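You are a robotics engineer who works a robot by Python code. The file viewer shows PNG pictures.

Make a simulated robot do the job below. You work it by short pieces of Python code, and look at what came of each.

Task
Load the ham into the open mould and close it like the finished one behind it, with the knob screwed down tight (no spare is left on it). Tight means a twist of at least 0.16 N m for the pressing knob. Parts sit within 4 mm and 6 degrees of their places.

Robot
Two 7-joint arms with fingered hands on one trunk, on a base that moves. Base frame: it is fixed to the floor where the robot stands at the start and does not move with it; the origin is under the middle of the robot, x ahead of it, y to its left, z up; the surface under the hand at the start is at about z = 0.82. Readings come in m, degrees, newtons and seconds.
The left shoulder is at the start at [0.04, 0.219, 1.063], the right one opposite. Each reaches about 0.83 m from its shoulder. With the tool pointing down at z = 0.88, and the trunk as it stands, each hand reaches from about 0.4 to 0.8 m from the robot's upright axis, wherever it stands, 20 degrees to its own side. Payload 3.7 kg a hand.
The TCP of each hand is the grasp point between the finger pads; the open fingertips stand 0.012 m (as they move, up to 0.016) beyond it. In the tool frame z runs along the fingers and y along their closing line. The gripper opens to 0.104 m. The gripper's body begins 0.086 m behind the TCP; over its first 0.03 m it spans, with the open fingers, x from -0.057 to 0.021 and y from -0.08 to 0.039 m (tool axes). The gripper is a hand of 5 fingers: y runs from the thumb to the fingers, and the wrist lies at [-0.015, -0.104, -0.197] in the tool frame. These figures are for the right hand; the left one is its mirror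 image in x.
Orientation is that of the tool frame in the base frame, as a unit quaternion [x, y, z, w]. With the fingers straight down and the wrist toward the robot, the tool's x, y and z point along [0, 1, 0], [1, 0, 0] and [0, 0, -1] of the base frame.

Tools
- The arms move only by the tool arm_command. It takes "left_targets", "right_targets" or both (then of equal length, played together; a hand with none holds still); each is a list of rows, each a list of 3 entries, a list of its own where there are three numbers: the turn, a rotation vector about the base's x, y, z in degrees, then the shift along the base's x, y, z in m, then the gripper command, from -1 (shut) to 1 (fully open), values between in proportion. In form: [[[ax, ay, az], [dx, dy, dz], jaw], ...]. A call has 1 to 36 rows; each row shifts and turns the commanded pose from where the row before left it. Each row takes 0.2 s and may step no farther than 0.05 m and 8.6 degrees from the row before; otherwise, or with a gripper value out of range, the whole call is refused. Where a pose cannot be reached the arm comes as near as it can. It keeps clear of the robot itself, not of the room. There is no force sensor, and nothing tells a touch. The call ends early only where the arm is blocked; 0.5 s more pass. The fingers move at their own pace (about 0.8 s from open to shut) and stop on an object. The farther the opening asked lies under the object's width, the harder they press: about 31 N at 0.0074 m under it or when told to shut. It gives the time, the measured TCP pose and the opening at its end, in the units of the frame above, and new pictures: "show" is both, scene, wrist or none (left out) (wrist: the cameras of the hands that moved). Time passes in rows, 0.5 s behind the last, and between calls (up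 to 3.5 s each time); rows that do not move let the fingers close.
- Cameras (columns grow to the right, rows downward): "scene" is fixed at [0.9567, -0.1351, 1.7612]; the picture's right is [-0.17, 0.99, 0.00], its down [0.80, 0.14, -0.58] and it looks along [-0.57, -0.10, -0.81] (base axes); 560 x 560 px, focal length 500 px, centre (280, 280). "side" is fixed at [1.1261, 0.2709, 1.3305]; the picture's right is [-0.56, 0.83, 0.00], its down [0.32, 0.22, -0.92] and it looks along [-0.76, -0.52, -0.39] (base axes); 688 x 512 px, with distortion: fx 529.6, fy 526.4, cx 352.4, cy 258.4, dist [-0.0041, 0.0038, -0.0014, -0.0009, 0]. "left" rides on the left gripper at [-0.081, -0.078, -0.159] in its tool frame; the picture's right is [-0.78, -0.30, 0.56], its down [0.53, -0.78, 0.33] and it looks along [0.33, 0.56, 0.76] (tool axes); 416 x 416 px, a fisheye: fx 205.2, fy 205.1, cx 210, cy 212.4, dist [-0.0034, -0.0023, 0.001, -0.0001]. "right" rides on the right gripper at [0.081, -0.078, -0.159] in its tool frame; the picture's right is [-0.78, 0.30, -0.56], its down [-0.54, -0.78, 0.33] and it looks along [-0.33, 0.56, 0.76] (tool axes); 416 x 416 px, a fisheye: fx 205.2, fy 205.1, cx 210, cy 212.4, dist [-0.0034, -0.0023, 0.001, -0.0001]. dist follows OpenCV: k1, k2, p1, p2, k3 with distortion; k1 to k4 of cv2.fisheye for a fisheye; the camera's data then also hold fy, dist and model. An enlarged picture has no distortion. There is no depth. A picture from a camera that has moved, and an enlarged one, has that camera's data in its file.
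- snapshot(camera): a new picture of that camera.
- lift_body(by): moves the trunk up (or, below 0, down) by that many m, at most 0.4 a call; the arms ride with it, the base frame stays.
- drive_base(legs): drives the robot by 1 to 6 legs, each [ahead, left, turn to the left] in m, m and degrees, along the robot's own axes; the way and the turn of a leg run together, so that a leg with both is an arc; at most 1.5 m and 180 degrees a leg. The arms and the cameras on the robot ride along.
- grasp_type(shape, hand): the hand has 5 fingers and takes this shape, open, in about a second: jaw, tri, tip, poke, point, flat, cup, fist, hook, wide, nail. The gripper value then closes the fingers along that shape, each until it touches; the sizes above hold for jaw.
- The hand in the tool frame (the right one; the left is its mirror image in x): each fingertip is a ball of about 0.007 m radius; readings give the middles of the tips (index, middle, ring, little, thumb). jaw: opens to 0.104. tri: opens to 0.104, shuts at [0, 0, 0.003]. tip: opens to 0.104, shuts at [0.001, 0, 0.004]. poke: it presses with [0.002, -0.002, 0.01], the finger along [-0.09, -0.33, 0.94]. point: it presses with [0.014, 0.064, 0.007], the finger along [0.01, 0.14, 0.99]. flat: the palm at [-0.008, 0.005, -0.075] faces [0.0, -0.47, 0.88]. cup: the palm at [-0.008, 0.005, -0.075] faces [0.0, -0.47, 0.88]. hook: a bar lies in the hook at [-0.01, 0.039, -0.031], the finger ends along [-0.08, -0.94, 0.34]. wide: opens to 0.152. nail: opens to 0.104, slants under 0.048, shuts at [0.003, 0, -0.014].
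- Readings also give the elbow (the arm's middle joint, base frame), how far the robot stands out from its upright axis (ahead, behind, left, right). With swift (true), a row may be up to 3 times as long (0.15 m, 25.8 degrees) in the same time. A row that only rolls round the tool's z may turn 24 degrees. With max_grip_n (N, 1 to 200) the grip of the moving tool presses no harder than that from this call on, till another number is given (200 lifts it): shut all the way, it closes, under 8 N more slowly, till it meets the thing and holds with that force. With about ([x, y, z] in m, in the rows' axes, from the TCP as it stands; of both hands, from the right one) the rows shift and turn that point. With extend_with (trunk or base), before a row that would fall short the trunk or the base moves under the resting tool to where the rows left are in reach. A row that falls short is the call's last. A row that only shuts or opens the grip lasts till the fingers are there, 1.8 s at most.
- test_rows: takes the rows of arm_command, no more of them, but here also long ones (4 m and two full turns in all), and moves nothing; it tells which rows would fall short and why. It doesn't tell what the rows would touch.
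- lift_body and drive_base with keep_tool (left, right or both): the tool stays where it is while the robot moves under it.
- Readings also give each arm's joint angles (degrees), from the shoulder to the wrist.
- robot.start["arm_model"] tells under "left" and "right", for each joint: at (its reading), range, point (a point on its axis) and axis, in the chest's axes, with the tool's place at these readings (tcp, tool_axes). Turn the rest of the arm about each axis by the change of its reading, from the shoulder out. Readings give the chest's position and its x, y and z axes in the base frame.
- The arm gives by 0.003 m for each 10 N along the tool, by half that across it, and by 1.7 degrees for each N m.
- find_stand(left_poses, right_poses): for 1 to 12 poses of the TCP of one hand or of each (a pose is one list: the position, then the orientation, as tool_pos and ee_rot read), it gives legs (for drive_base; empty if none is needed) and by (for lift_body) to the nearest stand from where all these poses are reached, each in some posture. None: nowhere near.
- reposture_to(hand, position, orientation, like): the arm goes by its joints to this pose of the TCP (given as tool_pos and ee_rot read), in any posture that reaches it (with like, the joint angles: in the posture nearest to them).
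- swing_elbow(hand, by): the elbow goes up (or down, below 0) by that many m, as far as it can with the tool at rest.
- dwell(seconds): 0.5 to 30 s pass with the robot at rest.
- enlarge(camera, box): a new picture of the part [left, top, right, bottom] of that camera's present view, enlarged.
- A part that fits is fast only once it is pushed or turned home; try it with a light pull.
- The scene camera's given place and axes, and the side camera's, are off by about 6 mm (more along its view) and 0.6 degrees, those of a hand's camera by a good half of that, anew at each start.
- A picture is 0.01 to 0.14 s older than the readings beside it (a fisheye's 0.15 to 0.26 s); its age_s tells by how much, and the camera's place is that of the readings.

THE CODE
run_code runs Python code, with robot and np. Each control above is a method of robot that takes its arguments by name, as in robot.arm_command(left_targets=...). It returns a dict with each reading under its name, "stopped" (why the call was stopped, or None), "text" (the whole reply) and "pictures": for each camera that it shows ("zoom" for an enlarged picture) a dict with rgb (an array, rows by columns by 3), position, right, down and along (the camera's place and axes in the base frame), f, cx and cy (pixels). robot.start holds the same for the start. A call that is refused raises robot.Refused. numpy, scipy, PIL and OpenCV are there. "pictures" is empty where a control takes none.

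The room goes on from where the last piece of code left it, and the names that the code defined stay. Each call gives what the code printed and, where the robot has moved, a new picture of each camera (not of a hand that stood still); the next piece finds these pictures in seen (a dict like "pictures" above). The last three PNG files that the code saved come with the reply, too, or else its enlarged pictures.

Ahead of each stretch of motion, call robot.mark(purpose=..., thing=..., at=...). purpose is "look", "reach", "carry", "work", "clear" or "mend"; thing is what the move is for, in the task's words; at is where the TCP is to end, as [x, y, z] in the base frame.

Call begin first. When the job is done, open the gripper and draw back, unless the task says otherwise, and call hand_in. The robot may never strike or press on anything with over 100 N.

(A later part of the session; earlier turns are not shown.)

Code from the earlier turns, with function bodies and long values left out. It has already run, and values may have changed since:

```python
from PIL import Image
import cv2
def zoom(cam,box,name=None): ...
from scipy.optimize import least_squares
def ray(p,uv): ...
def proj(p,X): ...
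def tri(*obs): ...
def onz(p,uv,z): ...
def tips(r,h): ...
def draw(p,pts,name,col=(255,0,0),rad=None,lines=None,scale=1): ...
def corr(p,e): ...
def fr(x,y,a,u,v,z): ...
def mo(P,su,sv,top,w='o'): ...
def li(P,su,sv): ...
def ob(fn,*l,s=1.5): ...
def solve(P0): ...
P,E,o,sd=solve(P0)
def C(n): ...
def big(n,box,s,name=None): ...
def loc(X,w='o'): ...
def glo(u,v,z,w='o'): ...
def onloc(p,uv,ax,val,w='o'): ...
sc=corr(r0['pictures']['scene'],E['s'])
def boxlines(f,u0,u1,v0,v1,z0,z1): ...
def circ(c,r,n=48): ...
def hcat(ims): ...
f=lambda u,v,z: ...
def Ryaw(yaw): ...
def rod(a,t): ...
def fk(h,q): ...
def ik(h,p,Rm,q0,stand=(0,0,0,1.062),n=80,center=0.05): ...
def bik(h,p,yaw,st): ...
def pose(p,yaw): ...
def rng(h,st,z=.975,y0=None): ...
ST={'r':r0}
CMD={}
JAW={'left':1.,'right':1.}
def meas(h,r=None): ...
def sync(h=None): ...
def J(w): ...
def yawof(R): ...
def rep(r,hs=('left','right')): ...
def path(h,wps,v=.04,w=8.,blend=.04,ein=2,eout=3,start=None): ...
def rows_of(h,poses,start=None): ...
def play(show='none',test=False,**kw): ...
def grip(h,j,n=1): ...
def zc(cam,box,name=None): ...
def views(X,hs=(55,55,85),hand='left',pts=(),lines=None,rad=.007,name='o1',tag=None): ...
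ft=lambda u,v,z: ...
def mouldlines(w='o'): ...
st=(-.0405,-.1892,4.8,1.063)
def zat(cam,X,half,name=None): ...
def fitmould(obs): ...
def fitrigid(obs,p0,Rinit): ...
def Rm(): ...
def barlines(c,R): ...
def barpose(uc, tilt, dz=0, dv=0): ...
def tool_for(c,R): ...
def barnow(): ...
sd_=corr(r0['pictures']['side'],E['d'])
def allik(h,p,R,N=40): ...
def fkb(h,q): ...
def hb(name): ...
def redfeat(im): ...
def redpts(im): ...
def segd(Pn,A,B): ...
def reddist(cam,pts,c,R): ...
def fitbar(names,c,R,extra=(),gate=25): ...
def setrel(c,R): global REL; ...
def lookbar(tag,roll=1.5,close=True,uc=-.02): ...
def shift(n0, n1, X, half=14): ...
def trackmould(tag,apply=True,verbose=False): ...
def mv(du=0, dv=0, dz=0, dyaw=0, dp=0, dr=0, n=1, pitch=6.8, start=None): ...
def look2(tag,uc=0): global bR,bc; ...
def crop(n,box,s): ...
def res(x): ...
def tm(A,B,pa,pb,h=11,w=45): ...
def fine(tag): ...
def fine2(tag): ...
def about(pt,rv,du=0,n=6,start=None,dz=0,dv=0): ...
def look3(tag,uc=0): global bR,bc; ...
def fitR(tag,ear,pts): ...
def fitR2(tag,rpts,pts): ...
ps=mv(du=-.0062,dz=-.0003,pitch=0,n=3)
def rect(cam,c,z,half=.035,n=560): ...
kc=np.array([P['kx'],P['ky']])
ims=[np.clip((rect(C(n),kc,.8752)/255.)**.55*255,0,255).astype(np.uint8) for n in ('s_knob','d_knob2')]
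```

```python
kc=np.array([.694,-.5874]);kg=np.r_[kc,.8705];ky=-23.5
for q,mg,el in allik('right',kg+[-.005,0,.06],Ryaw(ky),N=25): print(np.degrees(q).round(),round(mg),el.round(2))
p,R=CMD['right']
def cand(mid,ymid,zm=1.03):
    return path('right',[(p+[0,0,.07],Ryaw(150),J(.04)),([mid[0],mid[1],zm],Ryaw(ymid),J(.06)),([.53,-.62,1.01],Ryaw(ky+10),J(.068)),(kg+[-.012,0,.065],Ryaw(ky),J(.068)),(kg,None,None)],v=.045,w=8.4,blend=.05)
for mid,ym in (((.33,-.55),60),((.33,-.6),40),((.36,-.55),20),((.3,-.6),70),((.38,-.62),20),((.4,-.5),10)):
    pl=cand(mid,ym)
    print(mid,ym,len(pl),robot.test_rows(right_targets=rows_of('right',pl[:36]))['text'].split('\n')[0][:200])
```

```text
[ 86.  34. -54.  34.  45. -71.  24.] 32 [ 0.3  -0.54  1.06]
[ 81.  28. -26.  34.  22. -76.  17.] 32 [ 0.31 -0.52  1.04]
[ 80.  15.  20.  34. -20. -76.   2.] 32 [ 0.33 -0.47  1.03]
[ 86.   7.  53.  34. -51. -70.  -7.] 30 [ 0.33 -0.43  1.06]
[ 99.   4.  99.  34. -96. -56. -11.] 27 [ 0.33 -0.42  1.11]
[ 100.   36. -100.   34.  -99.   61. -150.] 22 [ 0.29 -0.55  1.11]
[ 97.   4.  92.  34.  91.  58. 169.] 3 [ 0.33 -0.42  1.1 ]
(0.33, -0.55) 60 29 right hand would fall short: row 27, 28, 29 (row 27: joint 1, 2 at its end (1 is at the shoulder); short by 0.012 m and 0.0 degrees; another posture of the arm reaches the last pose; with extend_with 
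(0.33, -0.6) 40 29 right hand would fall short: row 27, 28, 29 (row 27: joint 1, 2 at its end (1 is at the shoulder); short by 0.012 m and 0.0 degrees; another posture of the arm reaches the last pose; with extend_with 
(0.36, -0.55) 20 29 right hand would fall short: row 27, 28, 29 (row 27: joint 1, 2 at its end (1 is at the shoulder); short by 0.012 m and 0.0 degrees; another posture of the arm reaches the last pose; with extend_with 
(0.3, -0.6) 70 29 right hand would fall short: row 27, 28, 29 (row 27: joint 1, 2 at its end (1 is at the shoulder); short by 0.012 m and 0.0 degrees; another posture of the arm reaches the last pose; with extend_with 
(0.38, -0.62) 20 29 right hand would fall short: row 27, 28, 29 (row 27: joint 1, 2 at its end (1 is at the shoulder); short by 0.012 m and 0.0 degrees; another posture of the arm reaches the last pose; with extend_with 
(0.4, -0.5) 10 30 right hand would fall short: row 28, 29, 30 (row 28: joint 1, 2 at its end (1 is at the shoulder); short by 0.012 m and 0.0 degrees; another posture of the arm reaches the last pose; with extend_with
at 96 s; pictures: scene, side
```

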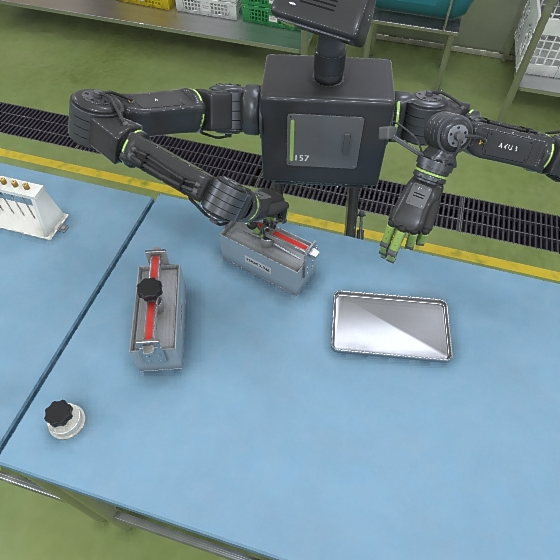

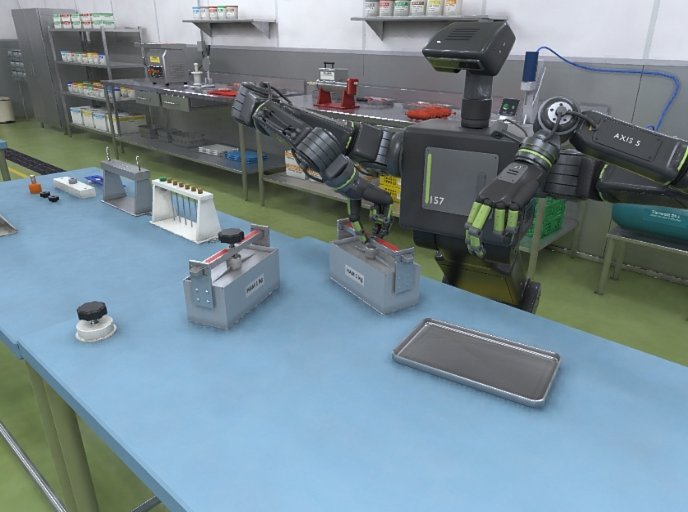

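```python
qn=np.radians(ST['r']['right_joint angles'])
pA=p+[0,0,.09];RA=Ryaw(148)
qA,e,mg,el=ik('right',pA,RA.as_matrix(),qn,st,n=25,center=.005);print(np.degrees(qA).round(),e)
pB=np.array([.62,-.58,1.03])
for seed in ([90,40,-60,55,50,-80,30],[70,45,-30,55,30,-90,30],[100,40,-80,55,70,-80,30]):
    qB,e,mg,el=ik('right',pB,Ryaw(ky).as_matrix(),np.radians(seed),st,n=25,center=.005);print('B',np.degrees(qB).round(),e,el.round(2))
    for s in np.linspace(0,1,7):
        x,S,pts_=fkb('right',qA+(qB-qA)*s);print('  ',x.round(3),'z',S.apply([0,0,1]).round(2),'wrist',pts_[5].round(2),'el',pts_[3].round(2))
```

```text
[-48. 138.  69. 110. 158. -84. -84.] 2.822672419161932e-16
B [ 93.  46. -59.  60.  52. -89.  33.] 1.4495794036537177e-16 [ 0.26 -0.6   1.09]
   [ 0.257 -0.278  1.032] z [ 0.  0. -1.] wrist [ 0.35 -0.32  1.23] el [ 0.22 -0.58  1.23]
   [ 0.356 -0.429  1.074] z [ 0.18 -0.22 -0.96] wrist [ 0.36 -0.48  1.29] el [ 0.13 -0.65  1.23]
   [ 0.38  -0.588  1.081] z [ 0.09 -0.23 -0.97] wrist [ 0.32 -0.64  1.29] el [ 0.06 -0.7   1.17]
   [ 0.395 -0.683  1.021] z [-0.03 -0.03 -1.  ] wrist [ 0.31 -0.74  1.22] el [ 0.06 -0.72  1.09]
   [ 0.451 -0.688  0.953] z [-0.11  0.16 -0.98] wrist [ 0.37 -0.75  1.15] el [ 0.11 -0.7   1.03]
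   [ 0.539 -0.636  0.943] z [-0.13  0.18 -0.97] wrist [ 0.46 -0.67  1.15] el [ 0.2  -0.66  1.02]
   [ 0.62 -0.58  1.03] z [-0. -0. -1.] wrist [ 0.52 -0.55  1.23] el [ 0.26 -0.6   1.09]
B [ 83.  39. -32.  60.  32. -97.  24.] 4.3926045880987585e-17 [ 0.29 -0.57  1.05]
   [ 0.257 -0.278  1.032] z [ 0.  0. -1.] wrist [ 0.35 -0.32  1.23] el [ 0.22 -0.58  1.23]
   [ 0.362 -0.433  1.082] z [ 0.25 -0.23 -0.94] wrist [ 0.35 -0.48  1.3 ] el [ 0.13 -0.66  1.22]
   [ 0.387 -0.603  1.096] z [ 0.19 -0.3  -0.93] wrist [ 0.31 -0.64  1.3 ] el [ 0.07 -0.7   1.16]
   [ 0.396 -0.712  1.039] z [ 0.06 -0.15 -0.99] wrist [ 0.3  -0.74  1.24] el [ 0.06 -0.72  1.07]
   [ 0.448 -0.726  0.964] z [-0.04  0.05 -1.  ] wrist [ 0.35 -0.76  1.16] el [ 0.12 -0.7   1.  ]
   [ 0.538 -0.666  0.948] z [-0.09  0.12 -0.99] wrist [ 0.45 -0.69  1.15] el [ 0.21 -0.64  0.99]
   [ 0.62 -0.58  1.03] z [ 0. -0. -1.] wrist [ 0.52 -0.55  1.23] el [ 0.29 -0.57  1.05]
B [104.  49. -81.  60.  65. -82.  37.] 1.3272713567864354e-16 [ 0.25 -0.61  1.12]
   [ 0.257 -0.278  1.032] z [ 0.  0. -1.] wrist [ 0.35 -0.32  1.23] el [ 0.22 -0.58  1.23]
   [ 0.353 -0.429  1.07 ] z [ 0.13 -0.2  -0.97] wrist [ 0.36 -0.49  1.29] el [ 0.12 -0.65  1.23]
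   [ 0.375 -0.583  1.069] z [ 0.04 -0.16 -0.99] wrist [ 0.32 -0.65  1.28] el [ 0.06 -0.7   1.17]
   [ 0.394 -0.665  1.004] z [-0.07  0.08 -0.99] wrist [ 0.32 -0.74  1.2 ] el [ 0.05 -0.72  1.09]
   [ 0.455 -0.658  0.937] z [-0.15  0.26 -0.95] wrist [ 0.38 -0.74  1.13] el [ 0.11 -0.7   1.04]
   [ 0.542 -0.609  0.934] z [-0.17  0.23 -0.96] wrist [ 0.47 -0.66  1.14] el [ 0.19 -0.67  1.04]
   [ 0.62 -0.58  1.03] z [ 0.  0. -1.] wrist [ 0.52 -0.55  1.23] el [ 0.25 -0.61  1.12]
at 96 s; pictures: none, as the robot has not moved
```

```python
p,R=CMD['right']
robot.mark(purpose='clear',thing='bar',at=list(pA))
JAW['right']=J(.036)
ps=[(p,R,J(.028)),(p,R,J(.036))]+path('right',[(p+[0,0,.03],R,J(.038)),(pA,RA,J(.07))],v=.03,blend=.01,ein=2,eout=1)
r=play(right=ps,max_grip_n=200)
pB=np.array([.63,-.583,1.03])
robot.mark(purpose='reach',thing='knob',at=list(kg))
r=robot.reposture_to(hand='right',position=list(map(float,pB)),orientation=list(map(float,Ryaw(ky).as_quat())),like=[93,44,-59,56,52,-89,33])
CMD['right']=(pB,Ryaw(ky));rep(r,['right'])
pl=path('right',[(kg+[-.006,0,.06],Ryaw(ky),J(.07)),(kg+[0,0,.002],None,None)],v=.035,blend=.03,ein=1,eout=4)
t=play(right=pl,test=True)
if 'every row' in t['text']:
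    r=play(right=pl)
    T=tips(r,'right')[[0,1,4]]
    L=circ(np.r_[kc,.8755],.0215)+circ(np.r_[kc,.8605],.024)
    v=views(np.r_[kc,.868],hs=(35,40,60),hand='right',pts=T,lines=L,tag='k1')
    zoom('scene',[205,190,325,310],'s_m4');zoom('side',[310,200,440,330],'d_m4')
```

```text
t 98.7 stopped None base [-0.0405, -0.1892, 4.8] chest z 1.0637
right [ 0.2567 -0.2766  1.0326] yaw 148.15 z [-0.0025 -0.0037 -1.    ] open 0.0693 q [-48.7, 138.1, 70.8, 110.3, 157.9, -83.7, -82.3] 
   err mm [0.1841 1.0852 1.0059] deg [-0.2113  0.1449  0.1537] 
   tips [[0.0097, 0.0414, 0.0037], [-0.0086, 0.0407, 0.0047], [-0.0253, -0.0074, -0.0563], [-0.0369, -0.0079, -0.0621], [0.0, -0.0431, 0.0032]]
t 104.2 stopped None base [-0.0405, -0.1892, 4.8] chest z 1.0613
right [ 0.6299 -0.5844  1.0295] yaw -23.67 z [-0.0017 -0.0011 -1.    ] open 0.0694 q [94.6, 45.1, -60.1, 56.9, 52.0, -88.2, 31.4] 
   err mm [-0.1 -1.4 -0.5] deg [-0.0628  0.0958 -0.1688] 
   tips [[0.0097, 0.0414, 0.0037], [-0.0086, 0.0407, 0.0047], [-0.0253, -0.0074, -0.0563], [-0.0369, -0.0079, -0.0621], [0.0, -0.0431, 0.0032]]
8 every row is in reach
right fingertips at the last pose, as now bent (base frame): [[0.736, -0.596, 0.868], [0.728, -0.611, 0.868], [0.678, -0.608, 0.928], [0.672, -0.618, 0.934], [0.654, -0.57, 0.869]]
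t 106.7 stopped None base [-0.0405, -0.1892, 4.8] chest z 1.0639
right [ 0.6936 -0.5881  0.8729] yaw -23.67 z [-0.0017 -0.0011 -1.    ] open 0.0694 q [82.2, 35.6, -61.7, 35.7, 50.2, -64.9, 27.9] 
   err mm [-0.4 -0.7  0.4] deg [-0.0628  0.0958 -0.1688] 
   tips [[0.0097, 0.0414, 0.0037], [-0.0086, 0.0407, 0.0047], [-0.0253, -0.0074, -0.0563], [-0.0369, -0.0079, -0.0621], [0.0, -0.0431, 0.0032]]
at 107 s; pictures: scene, right, side, o1.png, s_m4.png, d_m4.png
```

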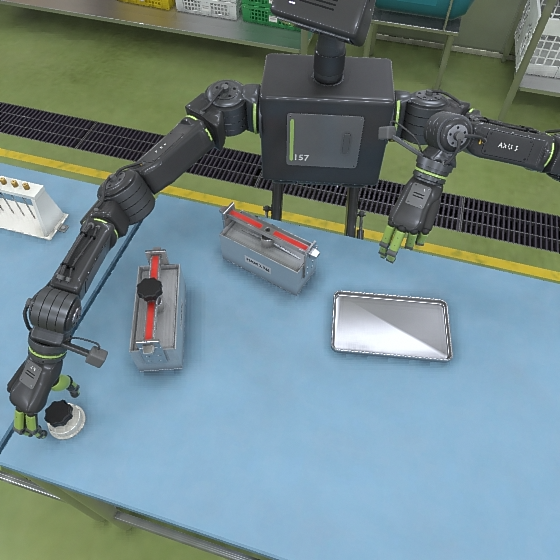

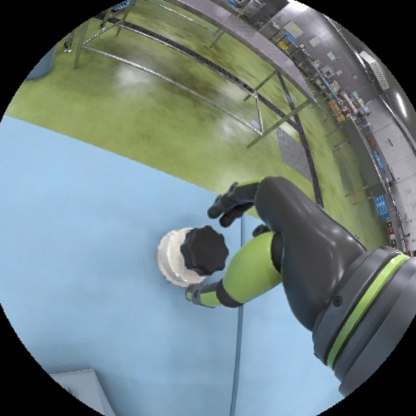

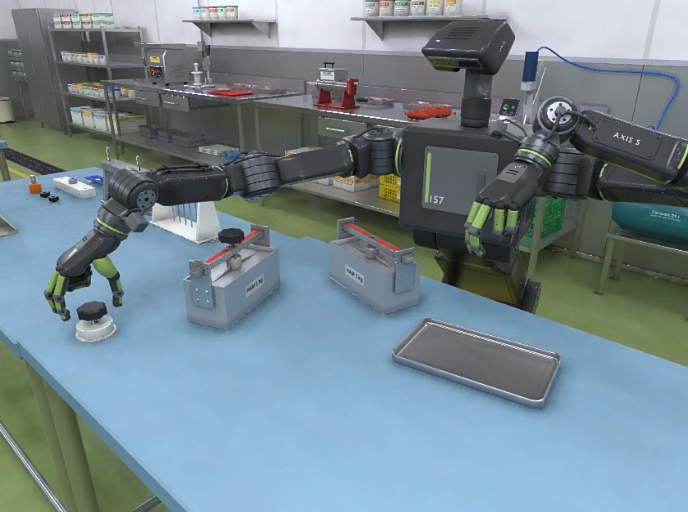

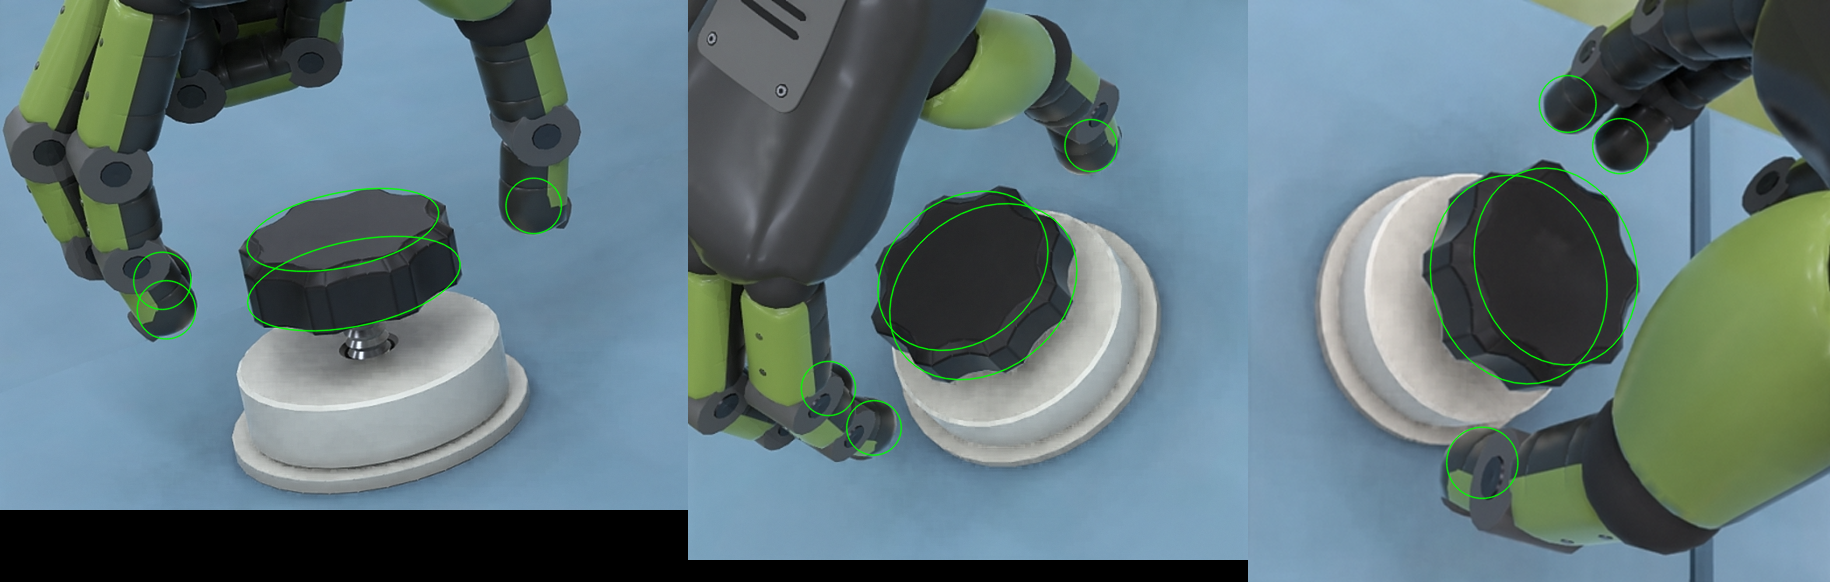

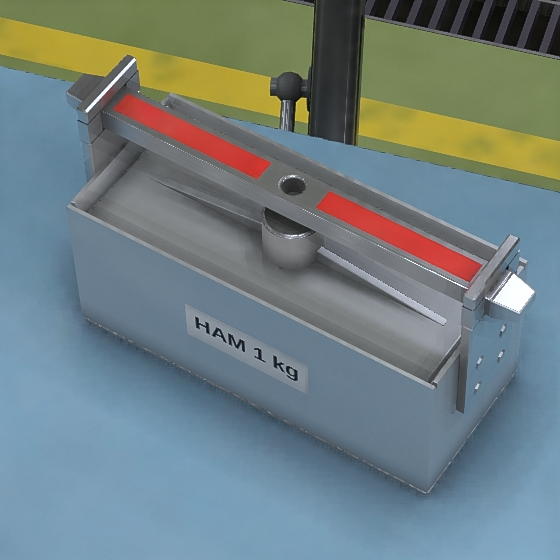

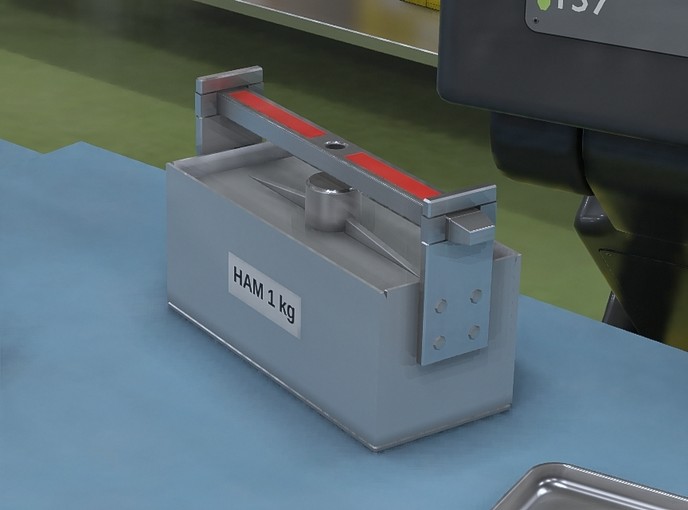

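```python
trackmould('m4')
bc,bR=fitbar(['d_m4','s_m4'],glo(-.002,0,.1165),Rm())
hole=tri((C('s_m4'),(292,185)),(C('d_m4'),(335,145)));print('hole',hole,loc(hole[0])*1000)
p,R=CMD['right'];p2=p+[0.0003,.0004,-.003]
robot.mark(purpose='reach',thing='knob',at=list(p2))
r=play(right=[(p2,R,J(.06)),(p2,R,-1)],max_grip_n=16)
robot.mark(purpose='carry',thing='knob',at=list(p2+[0,0,.04]))
if .03<r['right_opening']<.055:
    r=play(right=path('right',[(p2+[0,0,.04],None,-1)],v=.011,ein=2,eout=1))
    T=tips(r,'right')[[0,1,4]]
    v=views(np.r_[kc,.89],hs=(35,40,60),hand='right',pts=T,tag='k2')
```

```text
mould n 22 med res 0.16 moved u,v mm [-0.01  0.14] deg -0.02 [ 0.257  -0.2721  1.1818]
n [371, 656] rms 0.39 centre [ -0.8   1.1 116.1] yaw,pitch,roll [-0.71  0.    6.98]
  front tip [124.2  -0.5 116.1] rear tip [-125.8    2.6  116.1]
hole (array([ 0.2566, -0.2732,  0.9432]), [0.0, 0.0]) [ -1.1849  -0.1115 122.5528]
t 108.4 stopped None base [-0.0405, -0.1892, 4.8] chest z 1.0639
right [ 0.6942 -0.5876  0.8706] yaw -23.67 z [-0.0017 -0.0011 -1.    ] open 0.0404 q [81.9, 35.5, -61.7, 35.8, 50.1, -64.7, 28.1] 
   err mm [-0.1 -0.6  1.1] deg [-0.0628  0.0958 -0.1688] 
   tips [[0.0093, 0.0273, 0.004], [-0.009, 0.0266, 0.0043], [-0.0248, -0.0072, -0.0567], [-0.036, -0.0082, -0.0629], [-0.0004, -0.0291, 0.0033]]
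t 110.0 stopped None base [-0.0405, -0.1892, 4.8] chest z 1.0639
right [ 0.6944 -0.5868  0.9097] yaw -23.67 z [-0.0017 -0.0011 -1.    ] open 0.0382 q [86.1, 34.8, -60.9, 34.4, 49.8, -68.4, 26.0] 
   err mm [0.1 0.2 0.2] deg [-0.0628  0.0958 -0.1688] 
   tips [[0.0086, 0.0259, 0.0031], [-0.009, 0.0266, 0.0043], [-0.0251, -0.0036, -0.0655], [-0.0375, -0.0061, -0.0703], [-0.0004, -0.0291, 0.0033]]
at 110 s; pictures: scene, right, side, o1.png
```

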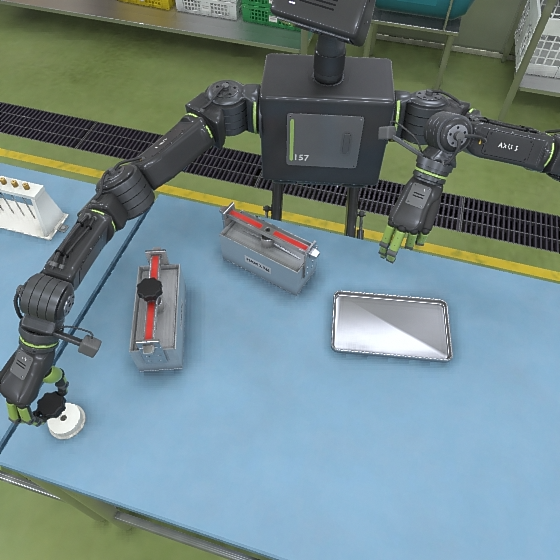

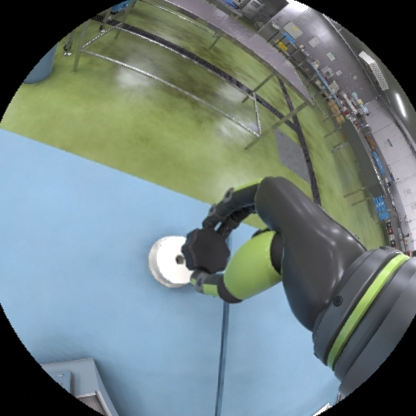

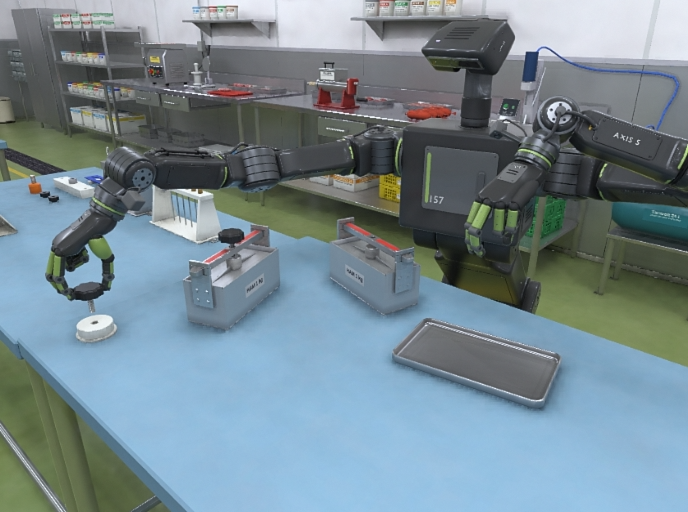

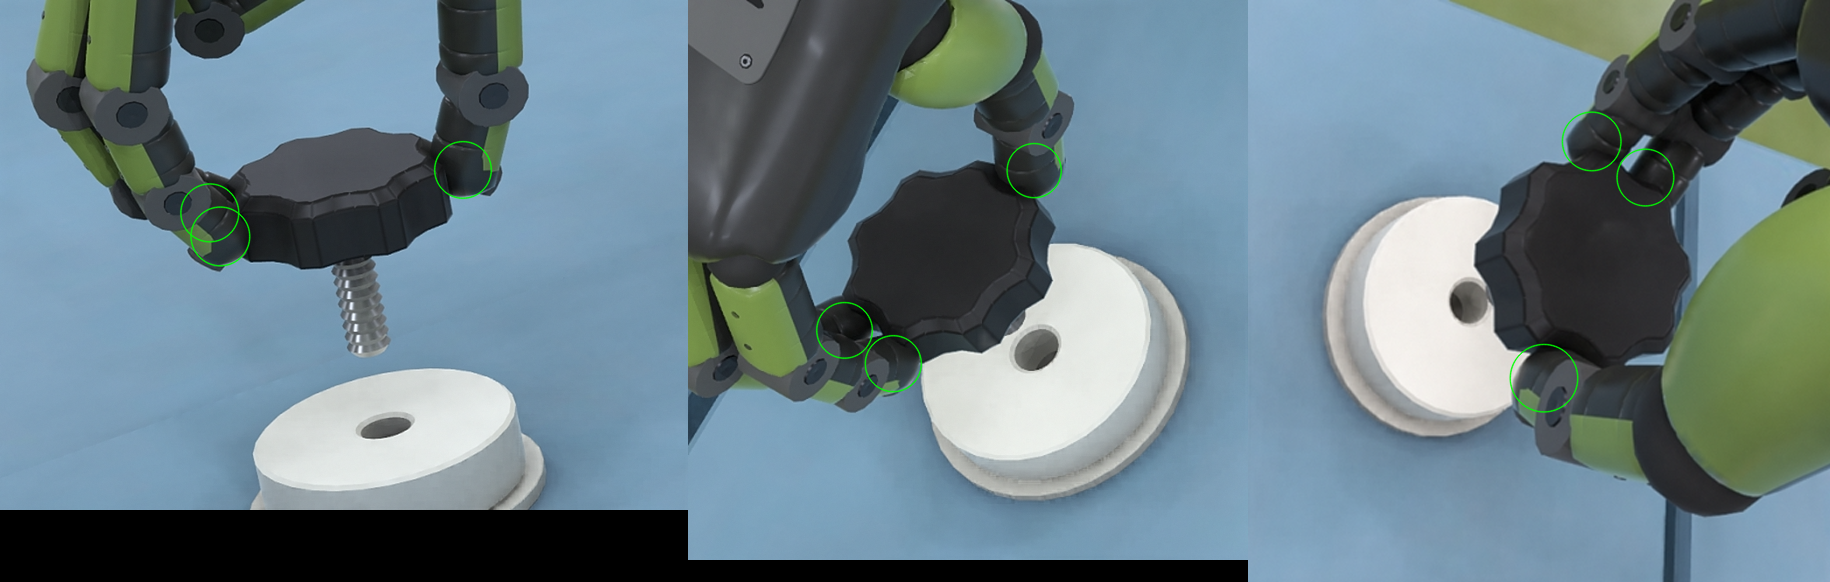

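```python
H=hole[0].copy()
p,R=CMD['right']
def ypath(h,pts_yaws,**kw):
    return path(h,[(q,Ryaw(y),j) for q,y,j in pts_yaws],**kw)
def tst(poses):
    t=robot.test_rows(right_targets=rows_of('right',poses))['text'].split('\n')[0];return t[:260]
base=[(np.array([.66,-.575,.98]),Ryaw(-20),-1),(np.array([.55,-.52,1.06]),Ryaw(25),-1),(np.array([.40,-.40,1.06]),Ryaw(100),-1),(np.r_[H[:2],1.03],Ryaw(170),-1)]
for z in (.994,):
  for ytop in (230,245,260,275,290):
    ps=base+[(np.r_[H[:2],z],Ryaw(y),-1) for y in np.linspace(185,ytop,4)]
    print(z,ytop,tst(ps))
ps=base+[(np.r_[H[:2],.994],Ryaw(y),-1) for y in (200,240)]
for z in (.985,.968):
    ys=np.arange(225,-120,-15);print(z,tst(ps+[(np.r_[H[:2],z],Ryaw(y),-1) for y in ys]));
print({i+7:int(y) for i,y in enumerate(ys)})
```

```text
0.994 230 every row is in reach
0.994 245 every row is in reach
0.994 260 every row is in reach
0.994 275 every row is in reach
0.994 290 right hand would fall short: row 8 (row 8: joint 6, 7 at its end (1 is at the shoulder); short by 0.001 m and 14.0 degrees; another posture of the arm reaches the last pose; with extend_with the robot looks for a place from which the rows are in reach)
0.985 right hand would fall short: row 19, 20, 21, 22, 23, 24, 25, 26 (row 19: joint 4 at its end (1 is at the shoulder); short by 0.002 m and 9.0 degrees; another posture of the arm reaches the last pose; with extend_with the robot looks for a place from which the 
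0.968 right hand would fall short: row 19, 20, 21, 22, 23, 24, 25, 26, 27, 28 (row 19: joint 4 at its end (1 is at the shoulder); short by 0.002 m and 16.0 degrees; another posture of the arm reaches the last pose; with extend_with the robot looks for a place from w
{7: 225, 8: 210, 9: 195, 10: 180, 11: 165, 12: 150, 13: 135, 14: 120, 15: 105, 16: 90, 17: 75, 18: 60, 19: 45, 20: 30, 21: 15, 22: 0, 23: -15, 24: -30, 25: -45, 26: -60, 27: -75, 28: -90, 29: -105}
at 110 s; pictures: scene, side
```

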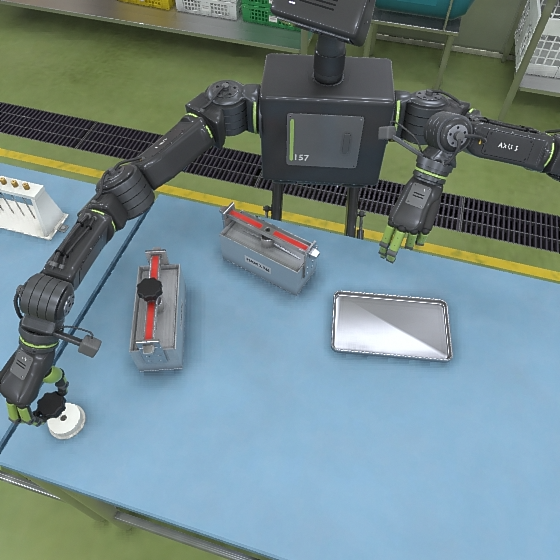

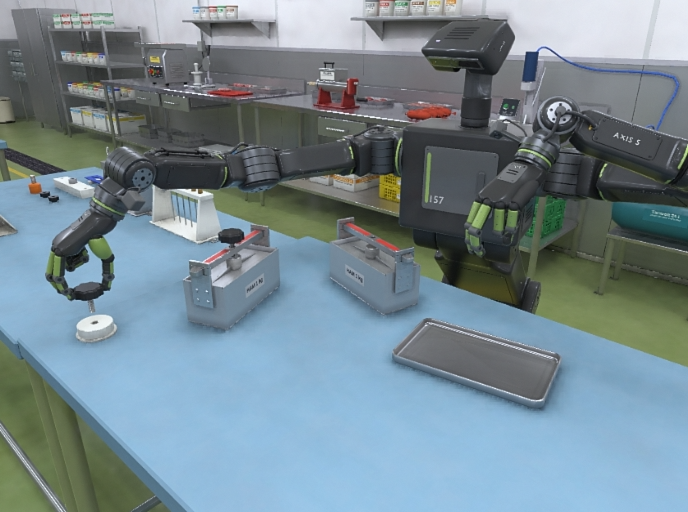

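```python
tg=np.r_[H[:2],.994]
pl=path('right',[(np.array([.675,-.58,.97]),Ryaw(-20),-1),(np.array([.56,-.52,1.06]),Ryaw(22),-1),(np.array([.41,-.40,1.06]),Ryaw(100),-1),(np.array([.29,-.30,1.04]),Ryaw(185),-1),(np.r_[H[:2],1.02],Ryaw(245),-1),(tg,Ryaw(250),-1)],v=.034,w=8.4,blend=.03,ein=2,eout=4)
print(len(pl),tst(pl[1::2]+[pl[-1]]))
robot.mark(purpose='carry',thing='knob',at=list(tg))
r=play(right=pl)
v=views(np.r_[H[:2],.962],hs=(16,20,22),hand='left',tag='k3')
```

```text
38 every row is in reach
t 119.0 stopped None base [-0.0405, -0.1892, 4.8] chest z 1.0627
right [ 0.257  -0.2742  0.9944] yaw -110.28 z [-0.002   0.0004 -1.    ] open 0.0383 q [124.7, 18.5, -100.2, 113.2, 136.6, -113.1, -154.3] 
   err mm [ 0.3651 -0.9988  0.4   ] deg [ 0.0199  0.1129 -0.2816] 
   tips [[0.0086, 0.0259, 0.0031], [-0.0093, 0.0256, 0.0035], [-0.0251, -0.0036, -0.0655], [-0.0374, -0.0058, -0.0709], [-0.0004, -0.0291, 0.0033]]
at 119 s; pictures: scene, right, side, o1.png
```

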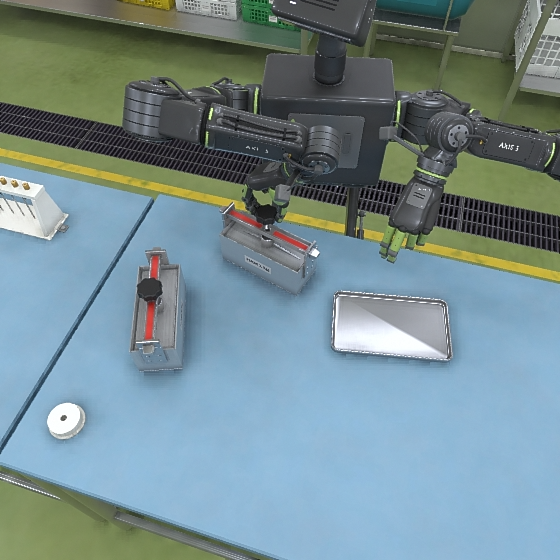

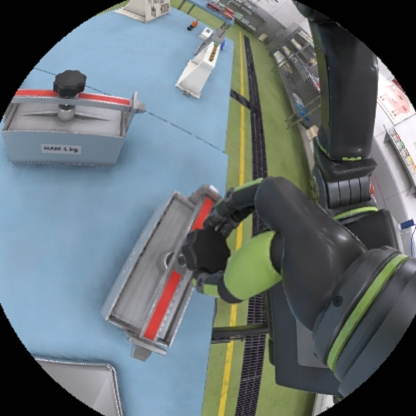

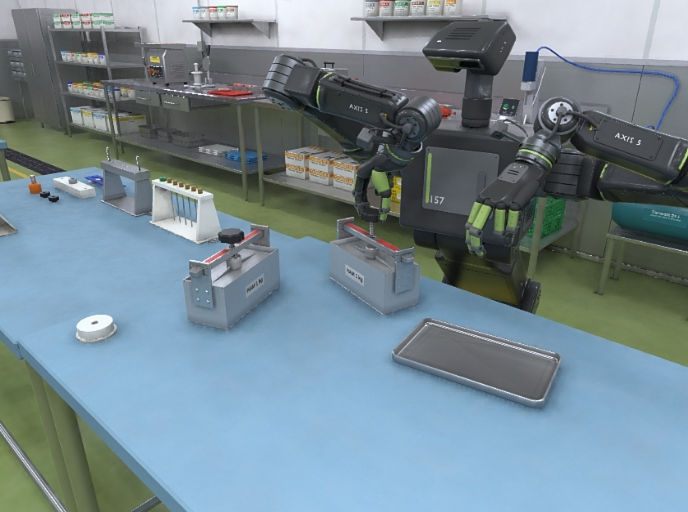

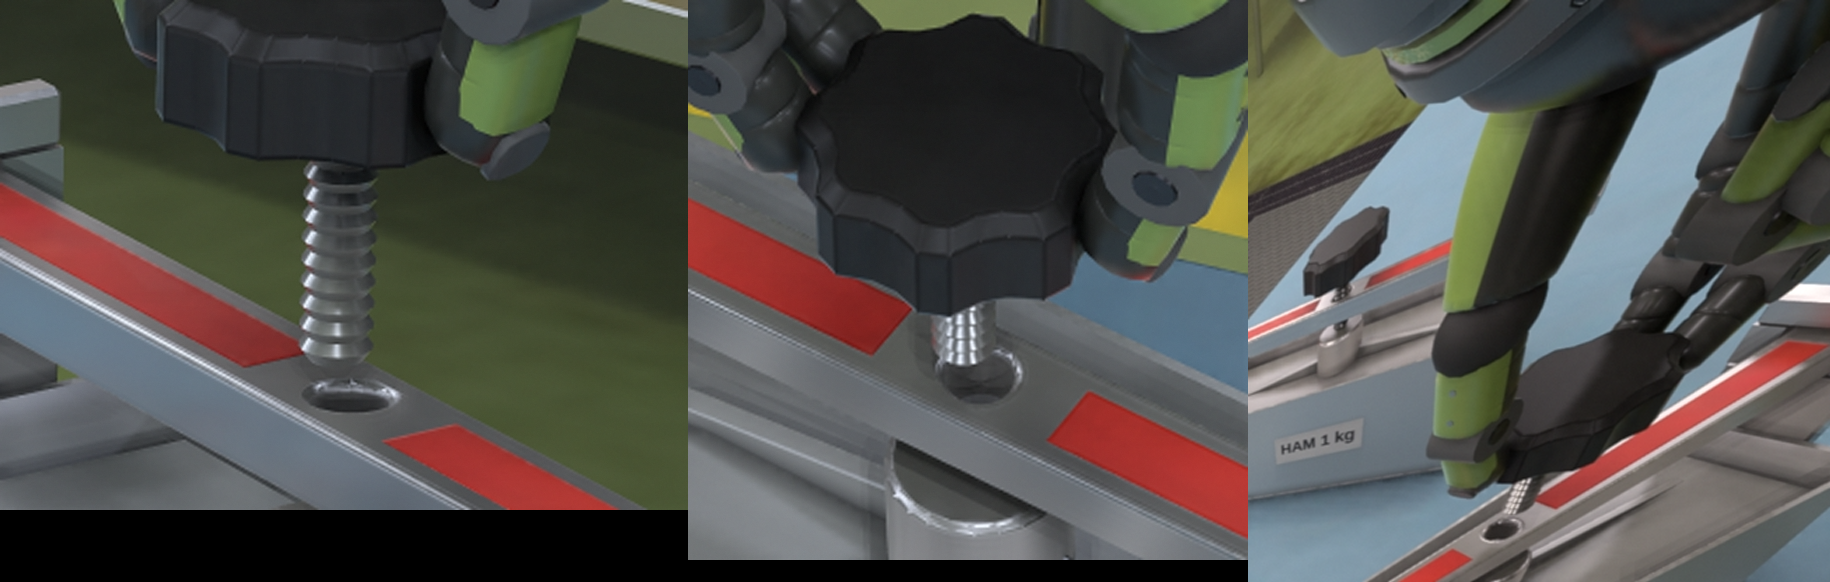

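```python
cd,cs=C('d_k3'),C('s_k3')
Hh,e=tri((cd,(352,395)),(cs,(290,376)));print('hole',Hh,loc(Hh)*1000,e)
cl=C('l_k3');d=np.array([(1502-1248)/1.4,529/1.4])-proj(cl,Hh);cl['cx']+=d[0];cl['cy']+=d[1];print(d)
def res(x):
    tip=Hh+x[:3];ax=np.array([x[3],x[4],1]);ax/=np.linalg.norm(ax)
    r=list(proj(cd,tip+ax*.0015)-(336,349))+[proj(cd,tip+ax*.0225)[0]-340,proj(cs,tip+ax*.003)[0]-275]
    r+=list((proj(cs,tip+ax*x[5])-(269,124))*.4)
    r+=list((proj(cl,tip+ax*.0015)-((1514-1248)/1.4,507/1.4))*1)
    # near edge of the lowest crest in the scene camera
    dv=np.array([.98,.19,0]);r+=[(proj(cs,tip+ax*.0015+dv*.005)[1]-365)*.7,(x[5]-.05)/.001]
    return r
o=least_squares(res,[0,0,.005,0,0,.05],x_scale=.001);print(o.x*1000,o.fun.round(1))
tip=Hh+o.x[:3];ax=np.r_[o.x[3:5],1];ax/=np.linalg.norm(ax)
print('tip-hole mm',(tip-Hh)*1000,'lean deg',np.degrees(o.x[3:5]),'top',tip+ax*.05,'TCP',meas('right')[0])
L=circ(Hh,.0065)+circ(tip+ax*.0015,.005)+circ(tip+ax*.0225,.005)+circ(tip+ax*.05,.0215)+circ(tip+ax*.035,.024)
Image.fromarray(hcat([draw(c_,[],None,(0,255,0),lines=L,scale=s) for c_,s in ((cd,1),(cs,1),(cl,1.4))])).save('o1.png')
```

```text
hole [ 0.2571 -0.2726  0.9434] [ -0.4316  -0.3336 122.7736] [0.2, 0.2]
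[-4.2908  1.4967]
[-0.8516 -2.8278  4.446   4.3853  4.0271 50.4904] [ 0.8 -1.7  0.4 -1.8 -0.4  0.3  0.   4.4  1.9  0.5]
tip-hole mm [-0.8516 -2.8278  4.446 ] lean deg [0.2513 0.2307] top [ 0.2565 -0.2752  0.9979] TCP [ 0.257  -0.2742  0.9944]
at 119 s; pictures: o1.png
```

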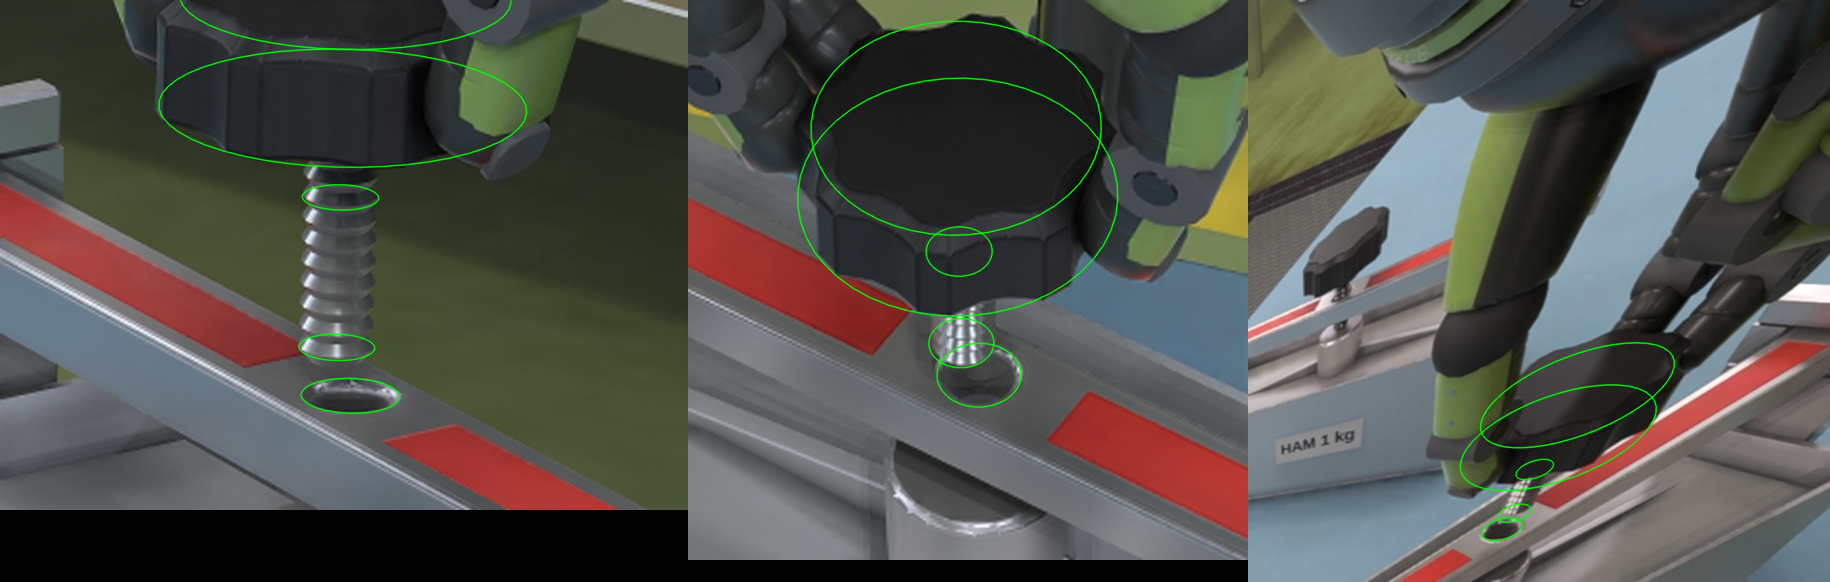

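```python
p,R=CMD['right'];p2=p+[.0009,.003,-.003]
robot.mark(purpose='carry',thing='knob',at=list(p2))
r=play(right=[(p+[.0005,.0017,-.001],R,-1),(p2,R,-1)])
v=views(np.r_[H[:2],.962],hs=(16,20,22),hand='left',tag='k4')
cd,cs,cl2=C('d_k4'),C('s_k4'),C('l_k4')
tp_=np.r_[Hh[:2],tip[2]-.003];zz=np.array([0,0,1.])
L=circ(Hh,.0065)+circ(tp_+zz*.0015,.005)+circ(tp_+zz*.0225,.005)+circ(tp_+zz*.05,.0215)+circ(tp_+zz*.035,.024)
pt,Rt=meas('right');ch=zat('right',pt,42,'r_k4')
L2=circ(pt+[0,0,.0045],.0215)+circ(pt+[0,0,-.0105],.024)
Image.fromarray(hcat([draw(cd,[],None,(0,255,0),lines=L),draw(cs,[],None,(0,255,0),lines=L),draw(ch,tips(r,'right')[[0,1,4]],None,(0,255,0),rad=.007,lines=L2,scale=1.6)])).save('o2.png')
```

```text
t 119.6 stopped None base [-0.0405, -0.1892, 4.8] chest z 1.0627
right [ 0.2576 -0.2713  0.9926] yaw -110.39 z [-0.0016  0.0023 -1.    ] open 0.0383 q [124.3, 17.9, -100.3, 112.7, 136.4, -112.9, -154.2] 
   err mm [ 0.0651 -1.0988  1.6   ] deg [ 0.1328  0.093  -0.3944] 
   tips [[0.0086, 0.0259, 0.0031], [-0.0093, 0.0256, 0.0035], [-0.0251, -0.0036, -0.0655], [-0.0374, -0.0058, -0.0709], [-0.0004, -0.0291, 0.0033]]
at 120 s; pictures: scene, right, side, o1.png, o2.png
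```

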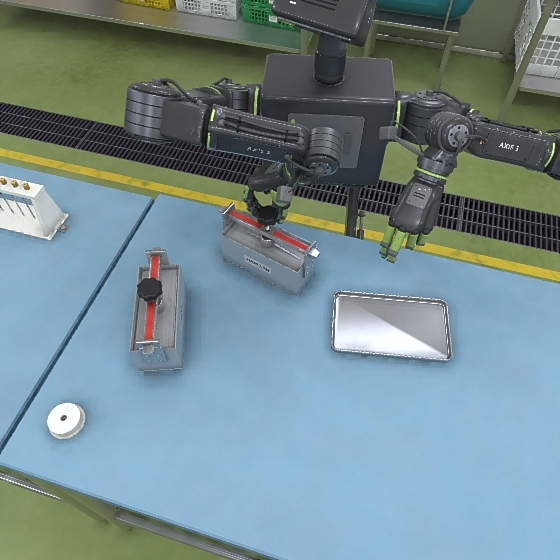

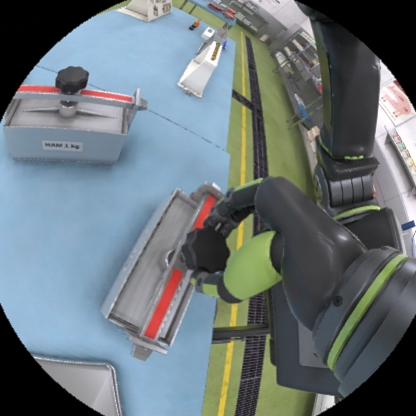

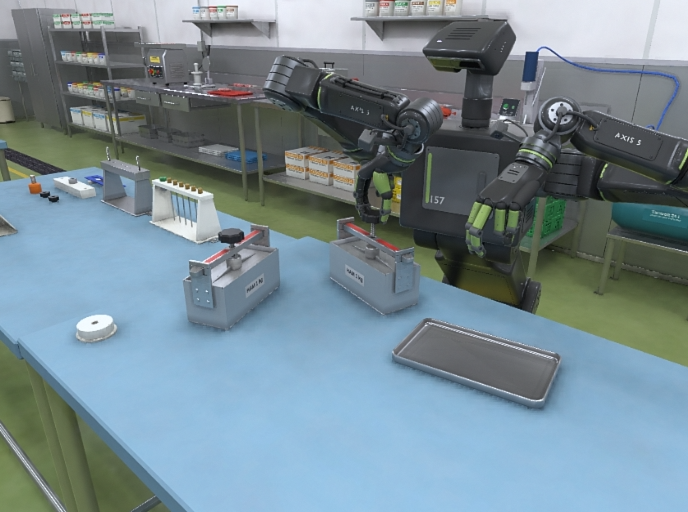

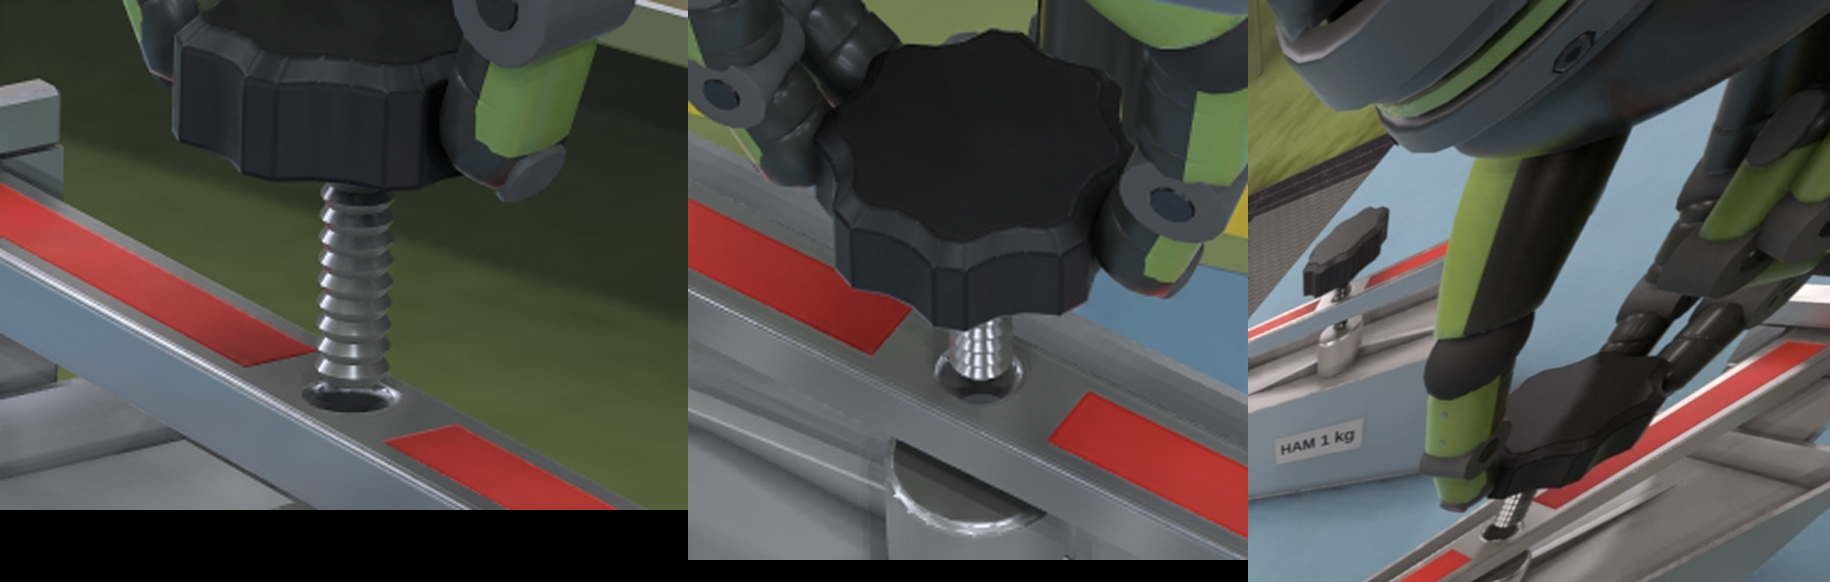

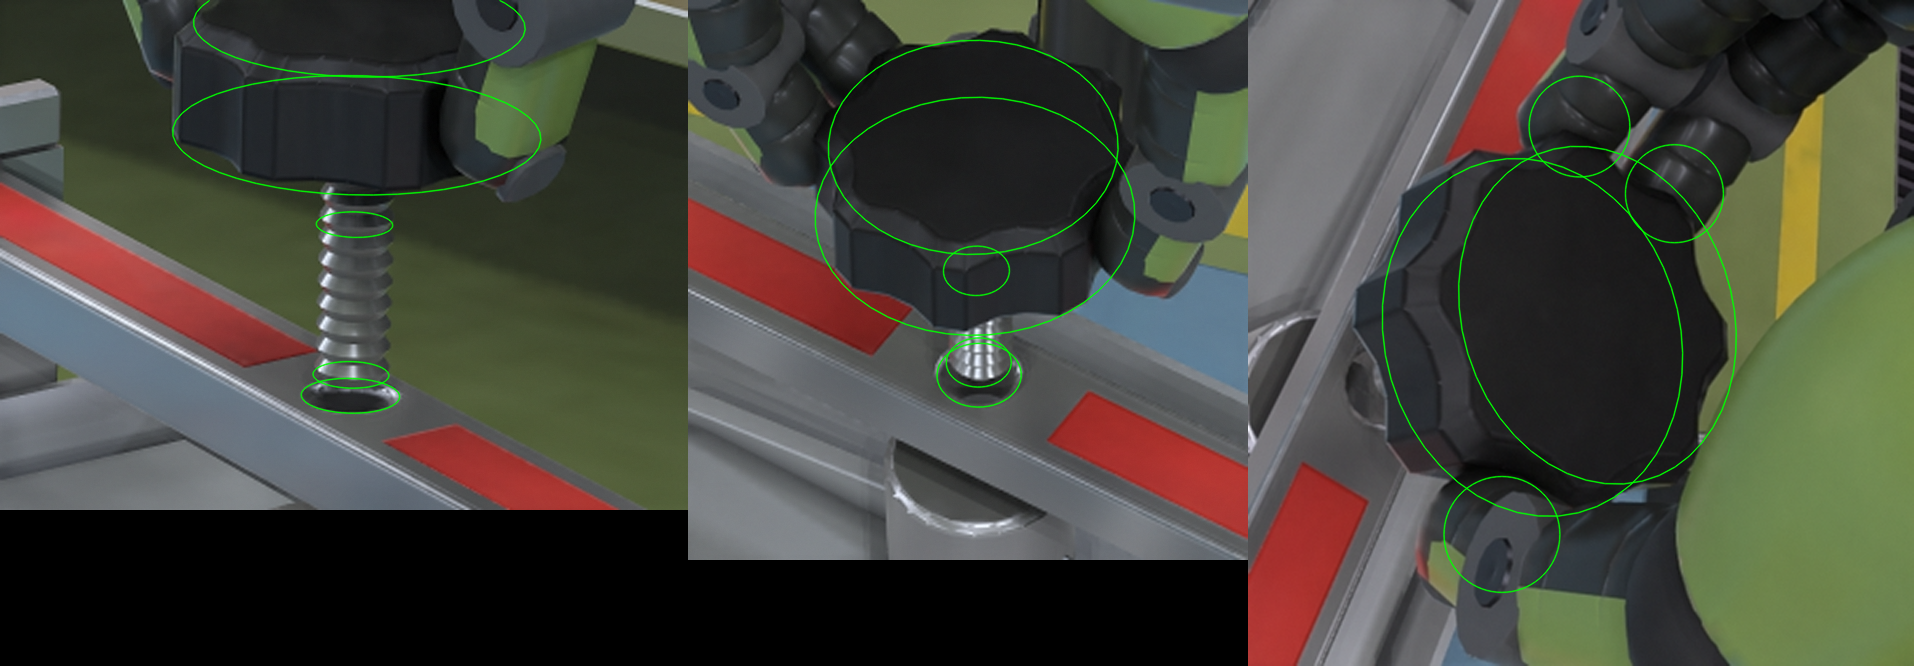

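```python
def knobz(tag,show=True,zg=None):
    # height of the knob from its dark outline in the side camera, and its place from both fixed cameras
    v=[zc('side',KB_D,'d_'+tag),zc('scene',KB_S,'s_'+tag),zat('left',np.r_[Hh[:2],.962],22,'l_'+tag)]
    L=circ(Hh,.0065)
    if zg: L+=circ(np.r_[Hh[:2],zg],.0215)+circ(np.r_[Hh[:2],zg-.015],.024)
    Image.fromarray(hcat([draw(x,[],None,(0,255,0),lines=L,scale=s) for x,s in zip(v,(1,1,1.4))])).save('o1.png')
c_=proj(sd_,np.r_[Hh[:2],.962]);KB_D=[int(c_[0]-30),int(c_[1]-22),int(c_[0]-30)+60,int(c_[1]-22)+44]
c_=proj(sc,np.r_[Hh[:2],.962]);KB_S=[int(c_[0]-25),int(c_[1]-25),int(c_[0]-25)+50,int(c_[1]-25)+50]
p,R=CMD['right'];p2=p-[0,0,.0055]
robot.mark(purpose='work',thing='knob',at=list(p2))
r=play(right=[(p-[0,0,z],R,-1) for z in (.002,.004,.0055)])
knobz('k5',zg=.9979-.0022-.0055)
```

```text
t 120.4 stopped None base [-0.0405, -0.1892, 4.8] chest z 1.0622
right [ 0.2578 -0.2706  0.9868] yaw -110.28 z [ 0.  0. -1.] open 0.0386 q [124.7, 17.5, -101.3, 113.0, 136.2, -111.8, -154.6] 
   err mm [ 0.2651 -0.3988  1.3   ] deg [-0.     -0.     -0.2816] 
   tips [[0.0084, 0.0255, 0.0043], [-0.0093, 0.0256, 0.0035], [-0.0251, -0.0036, -0.0655], [-0.0374, -0.0058, -0.0709], [-0.0004, -0.0291, 0.0033]]
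at 120 s; pictures: scene, right, side, o1.png
```

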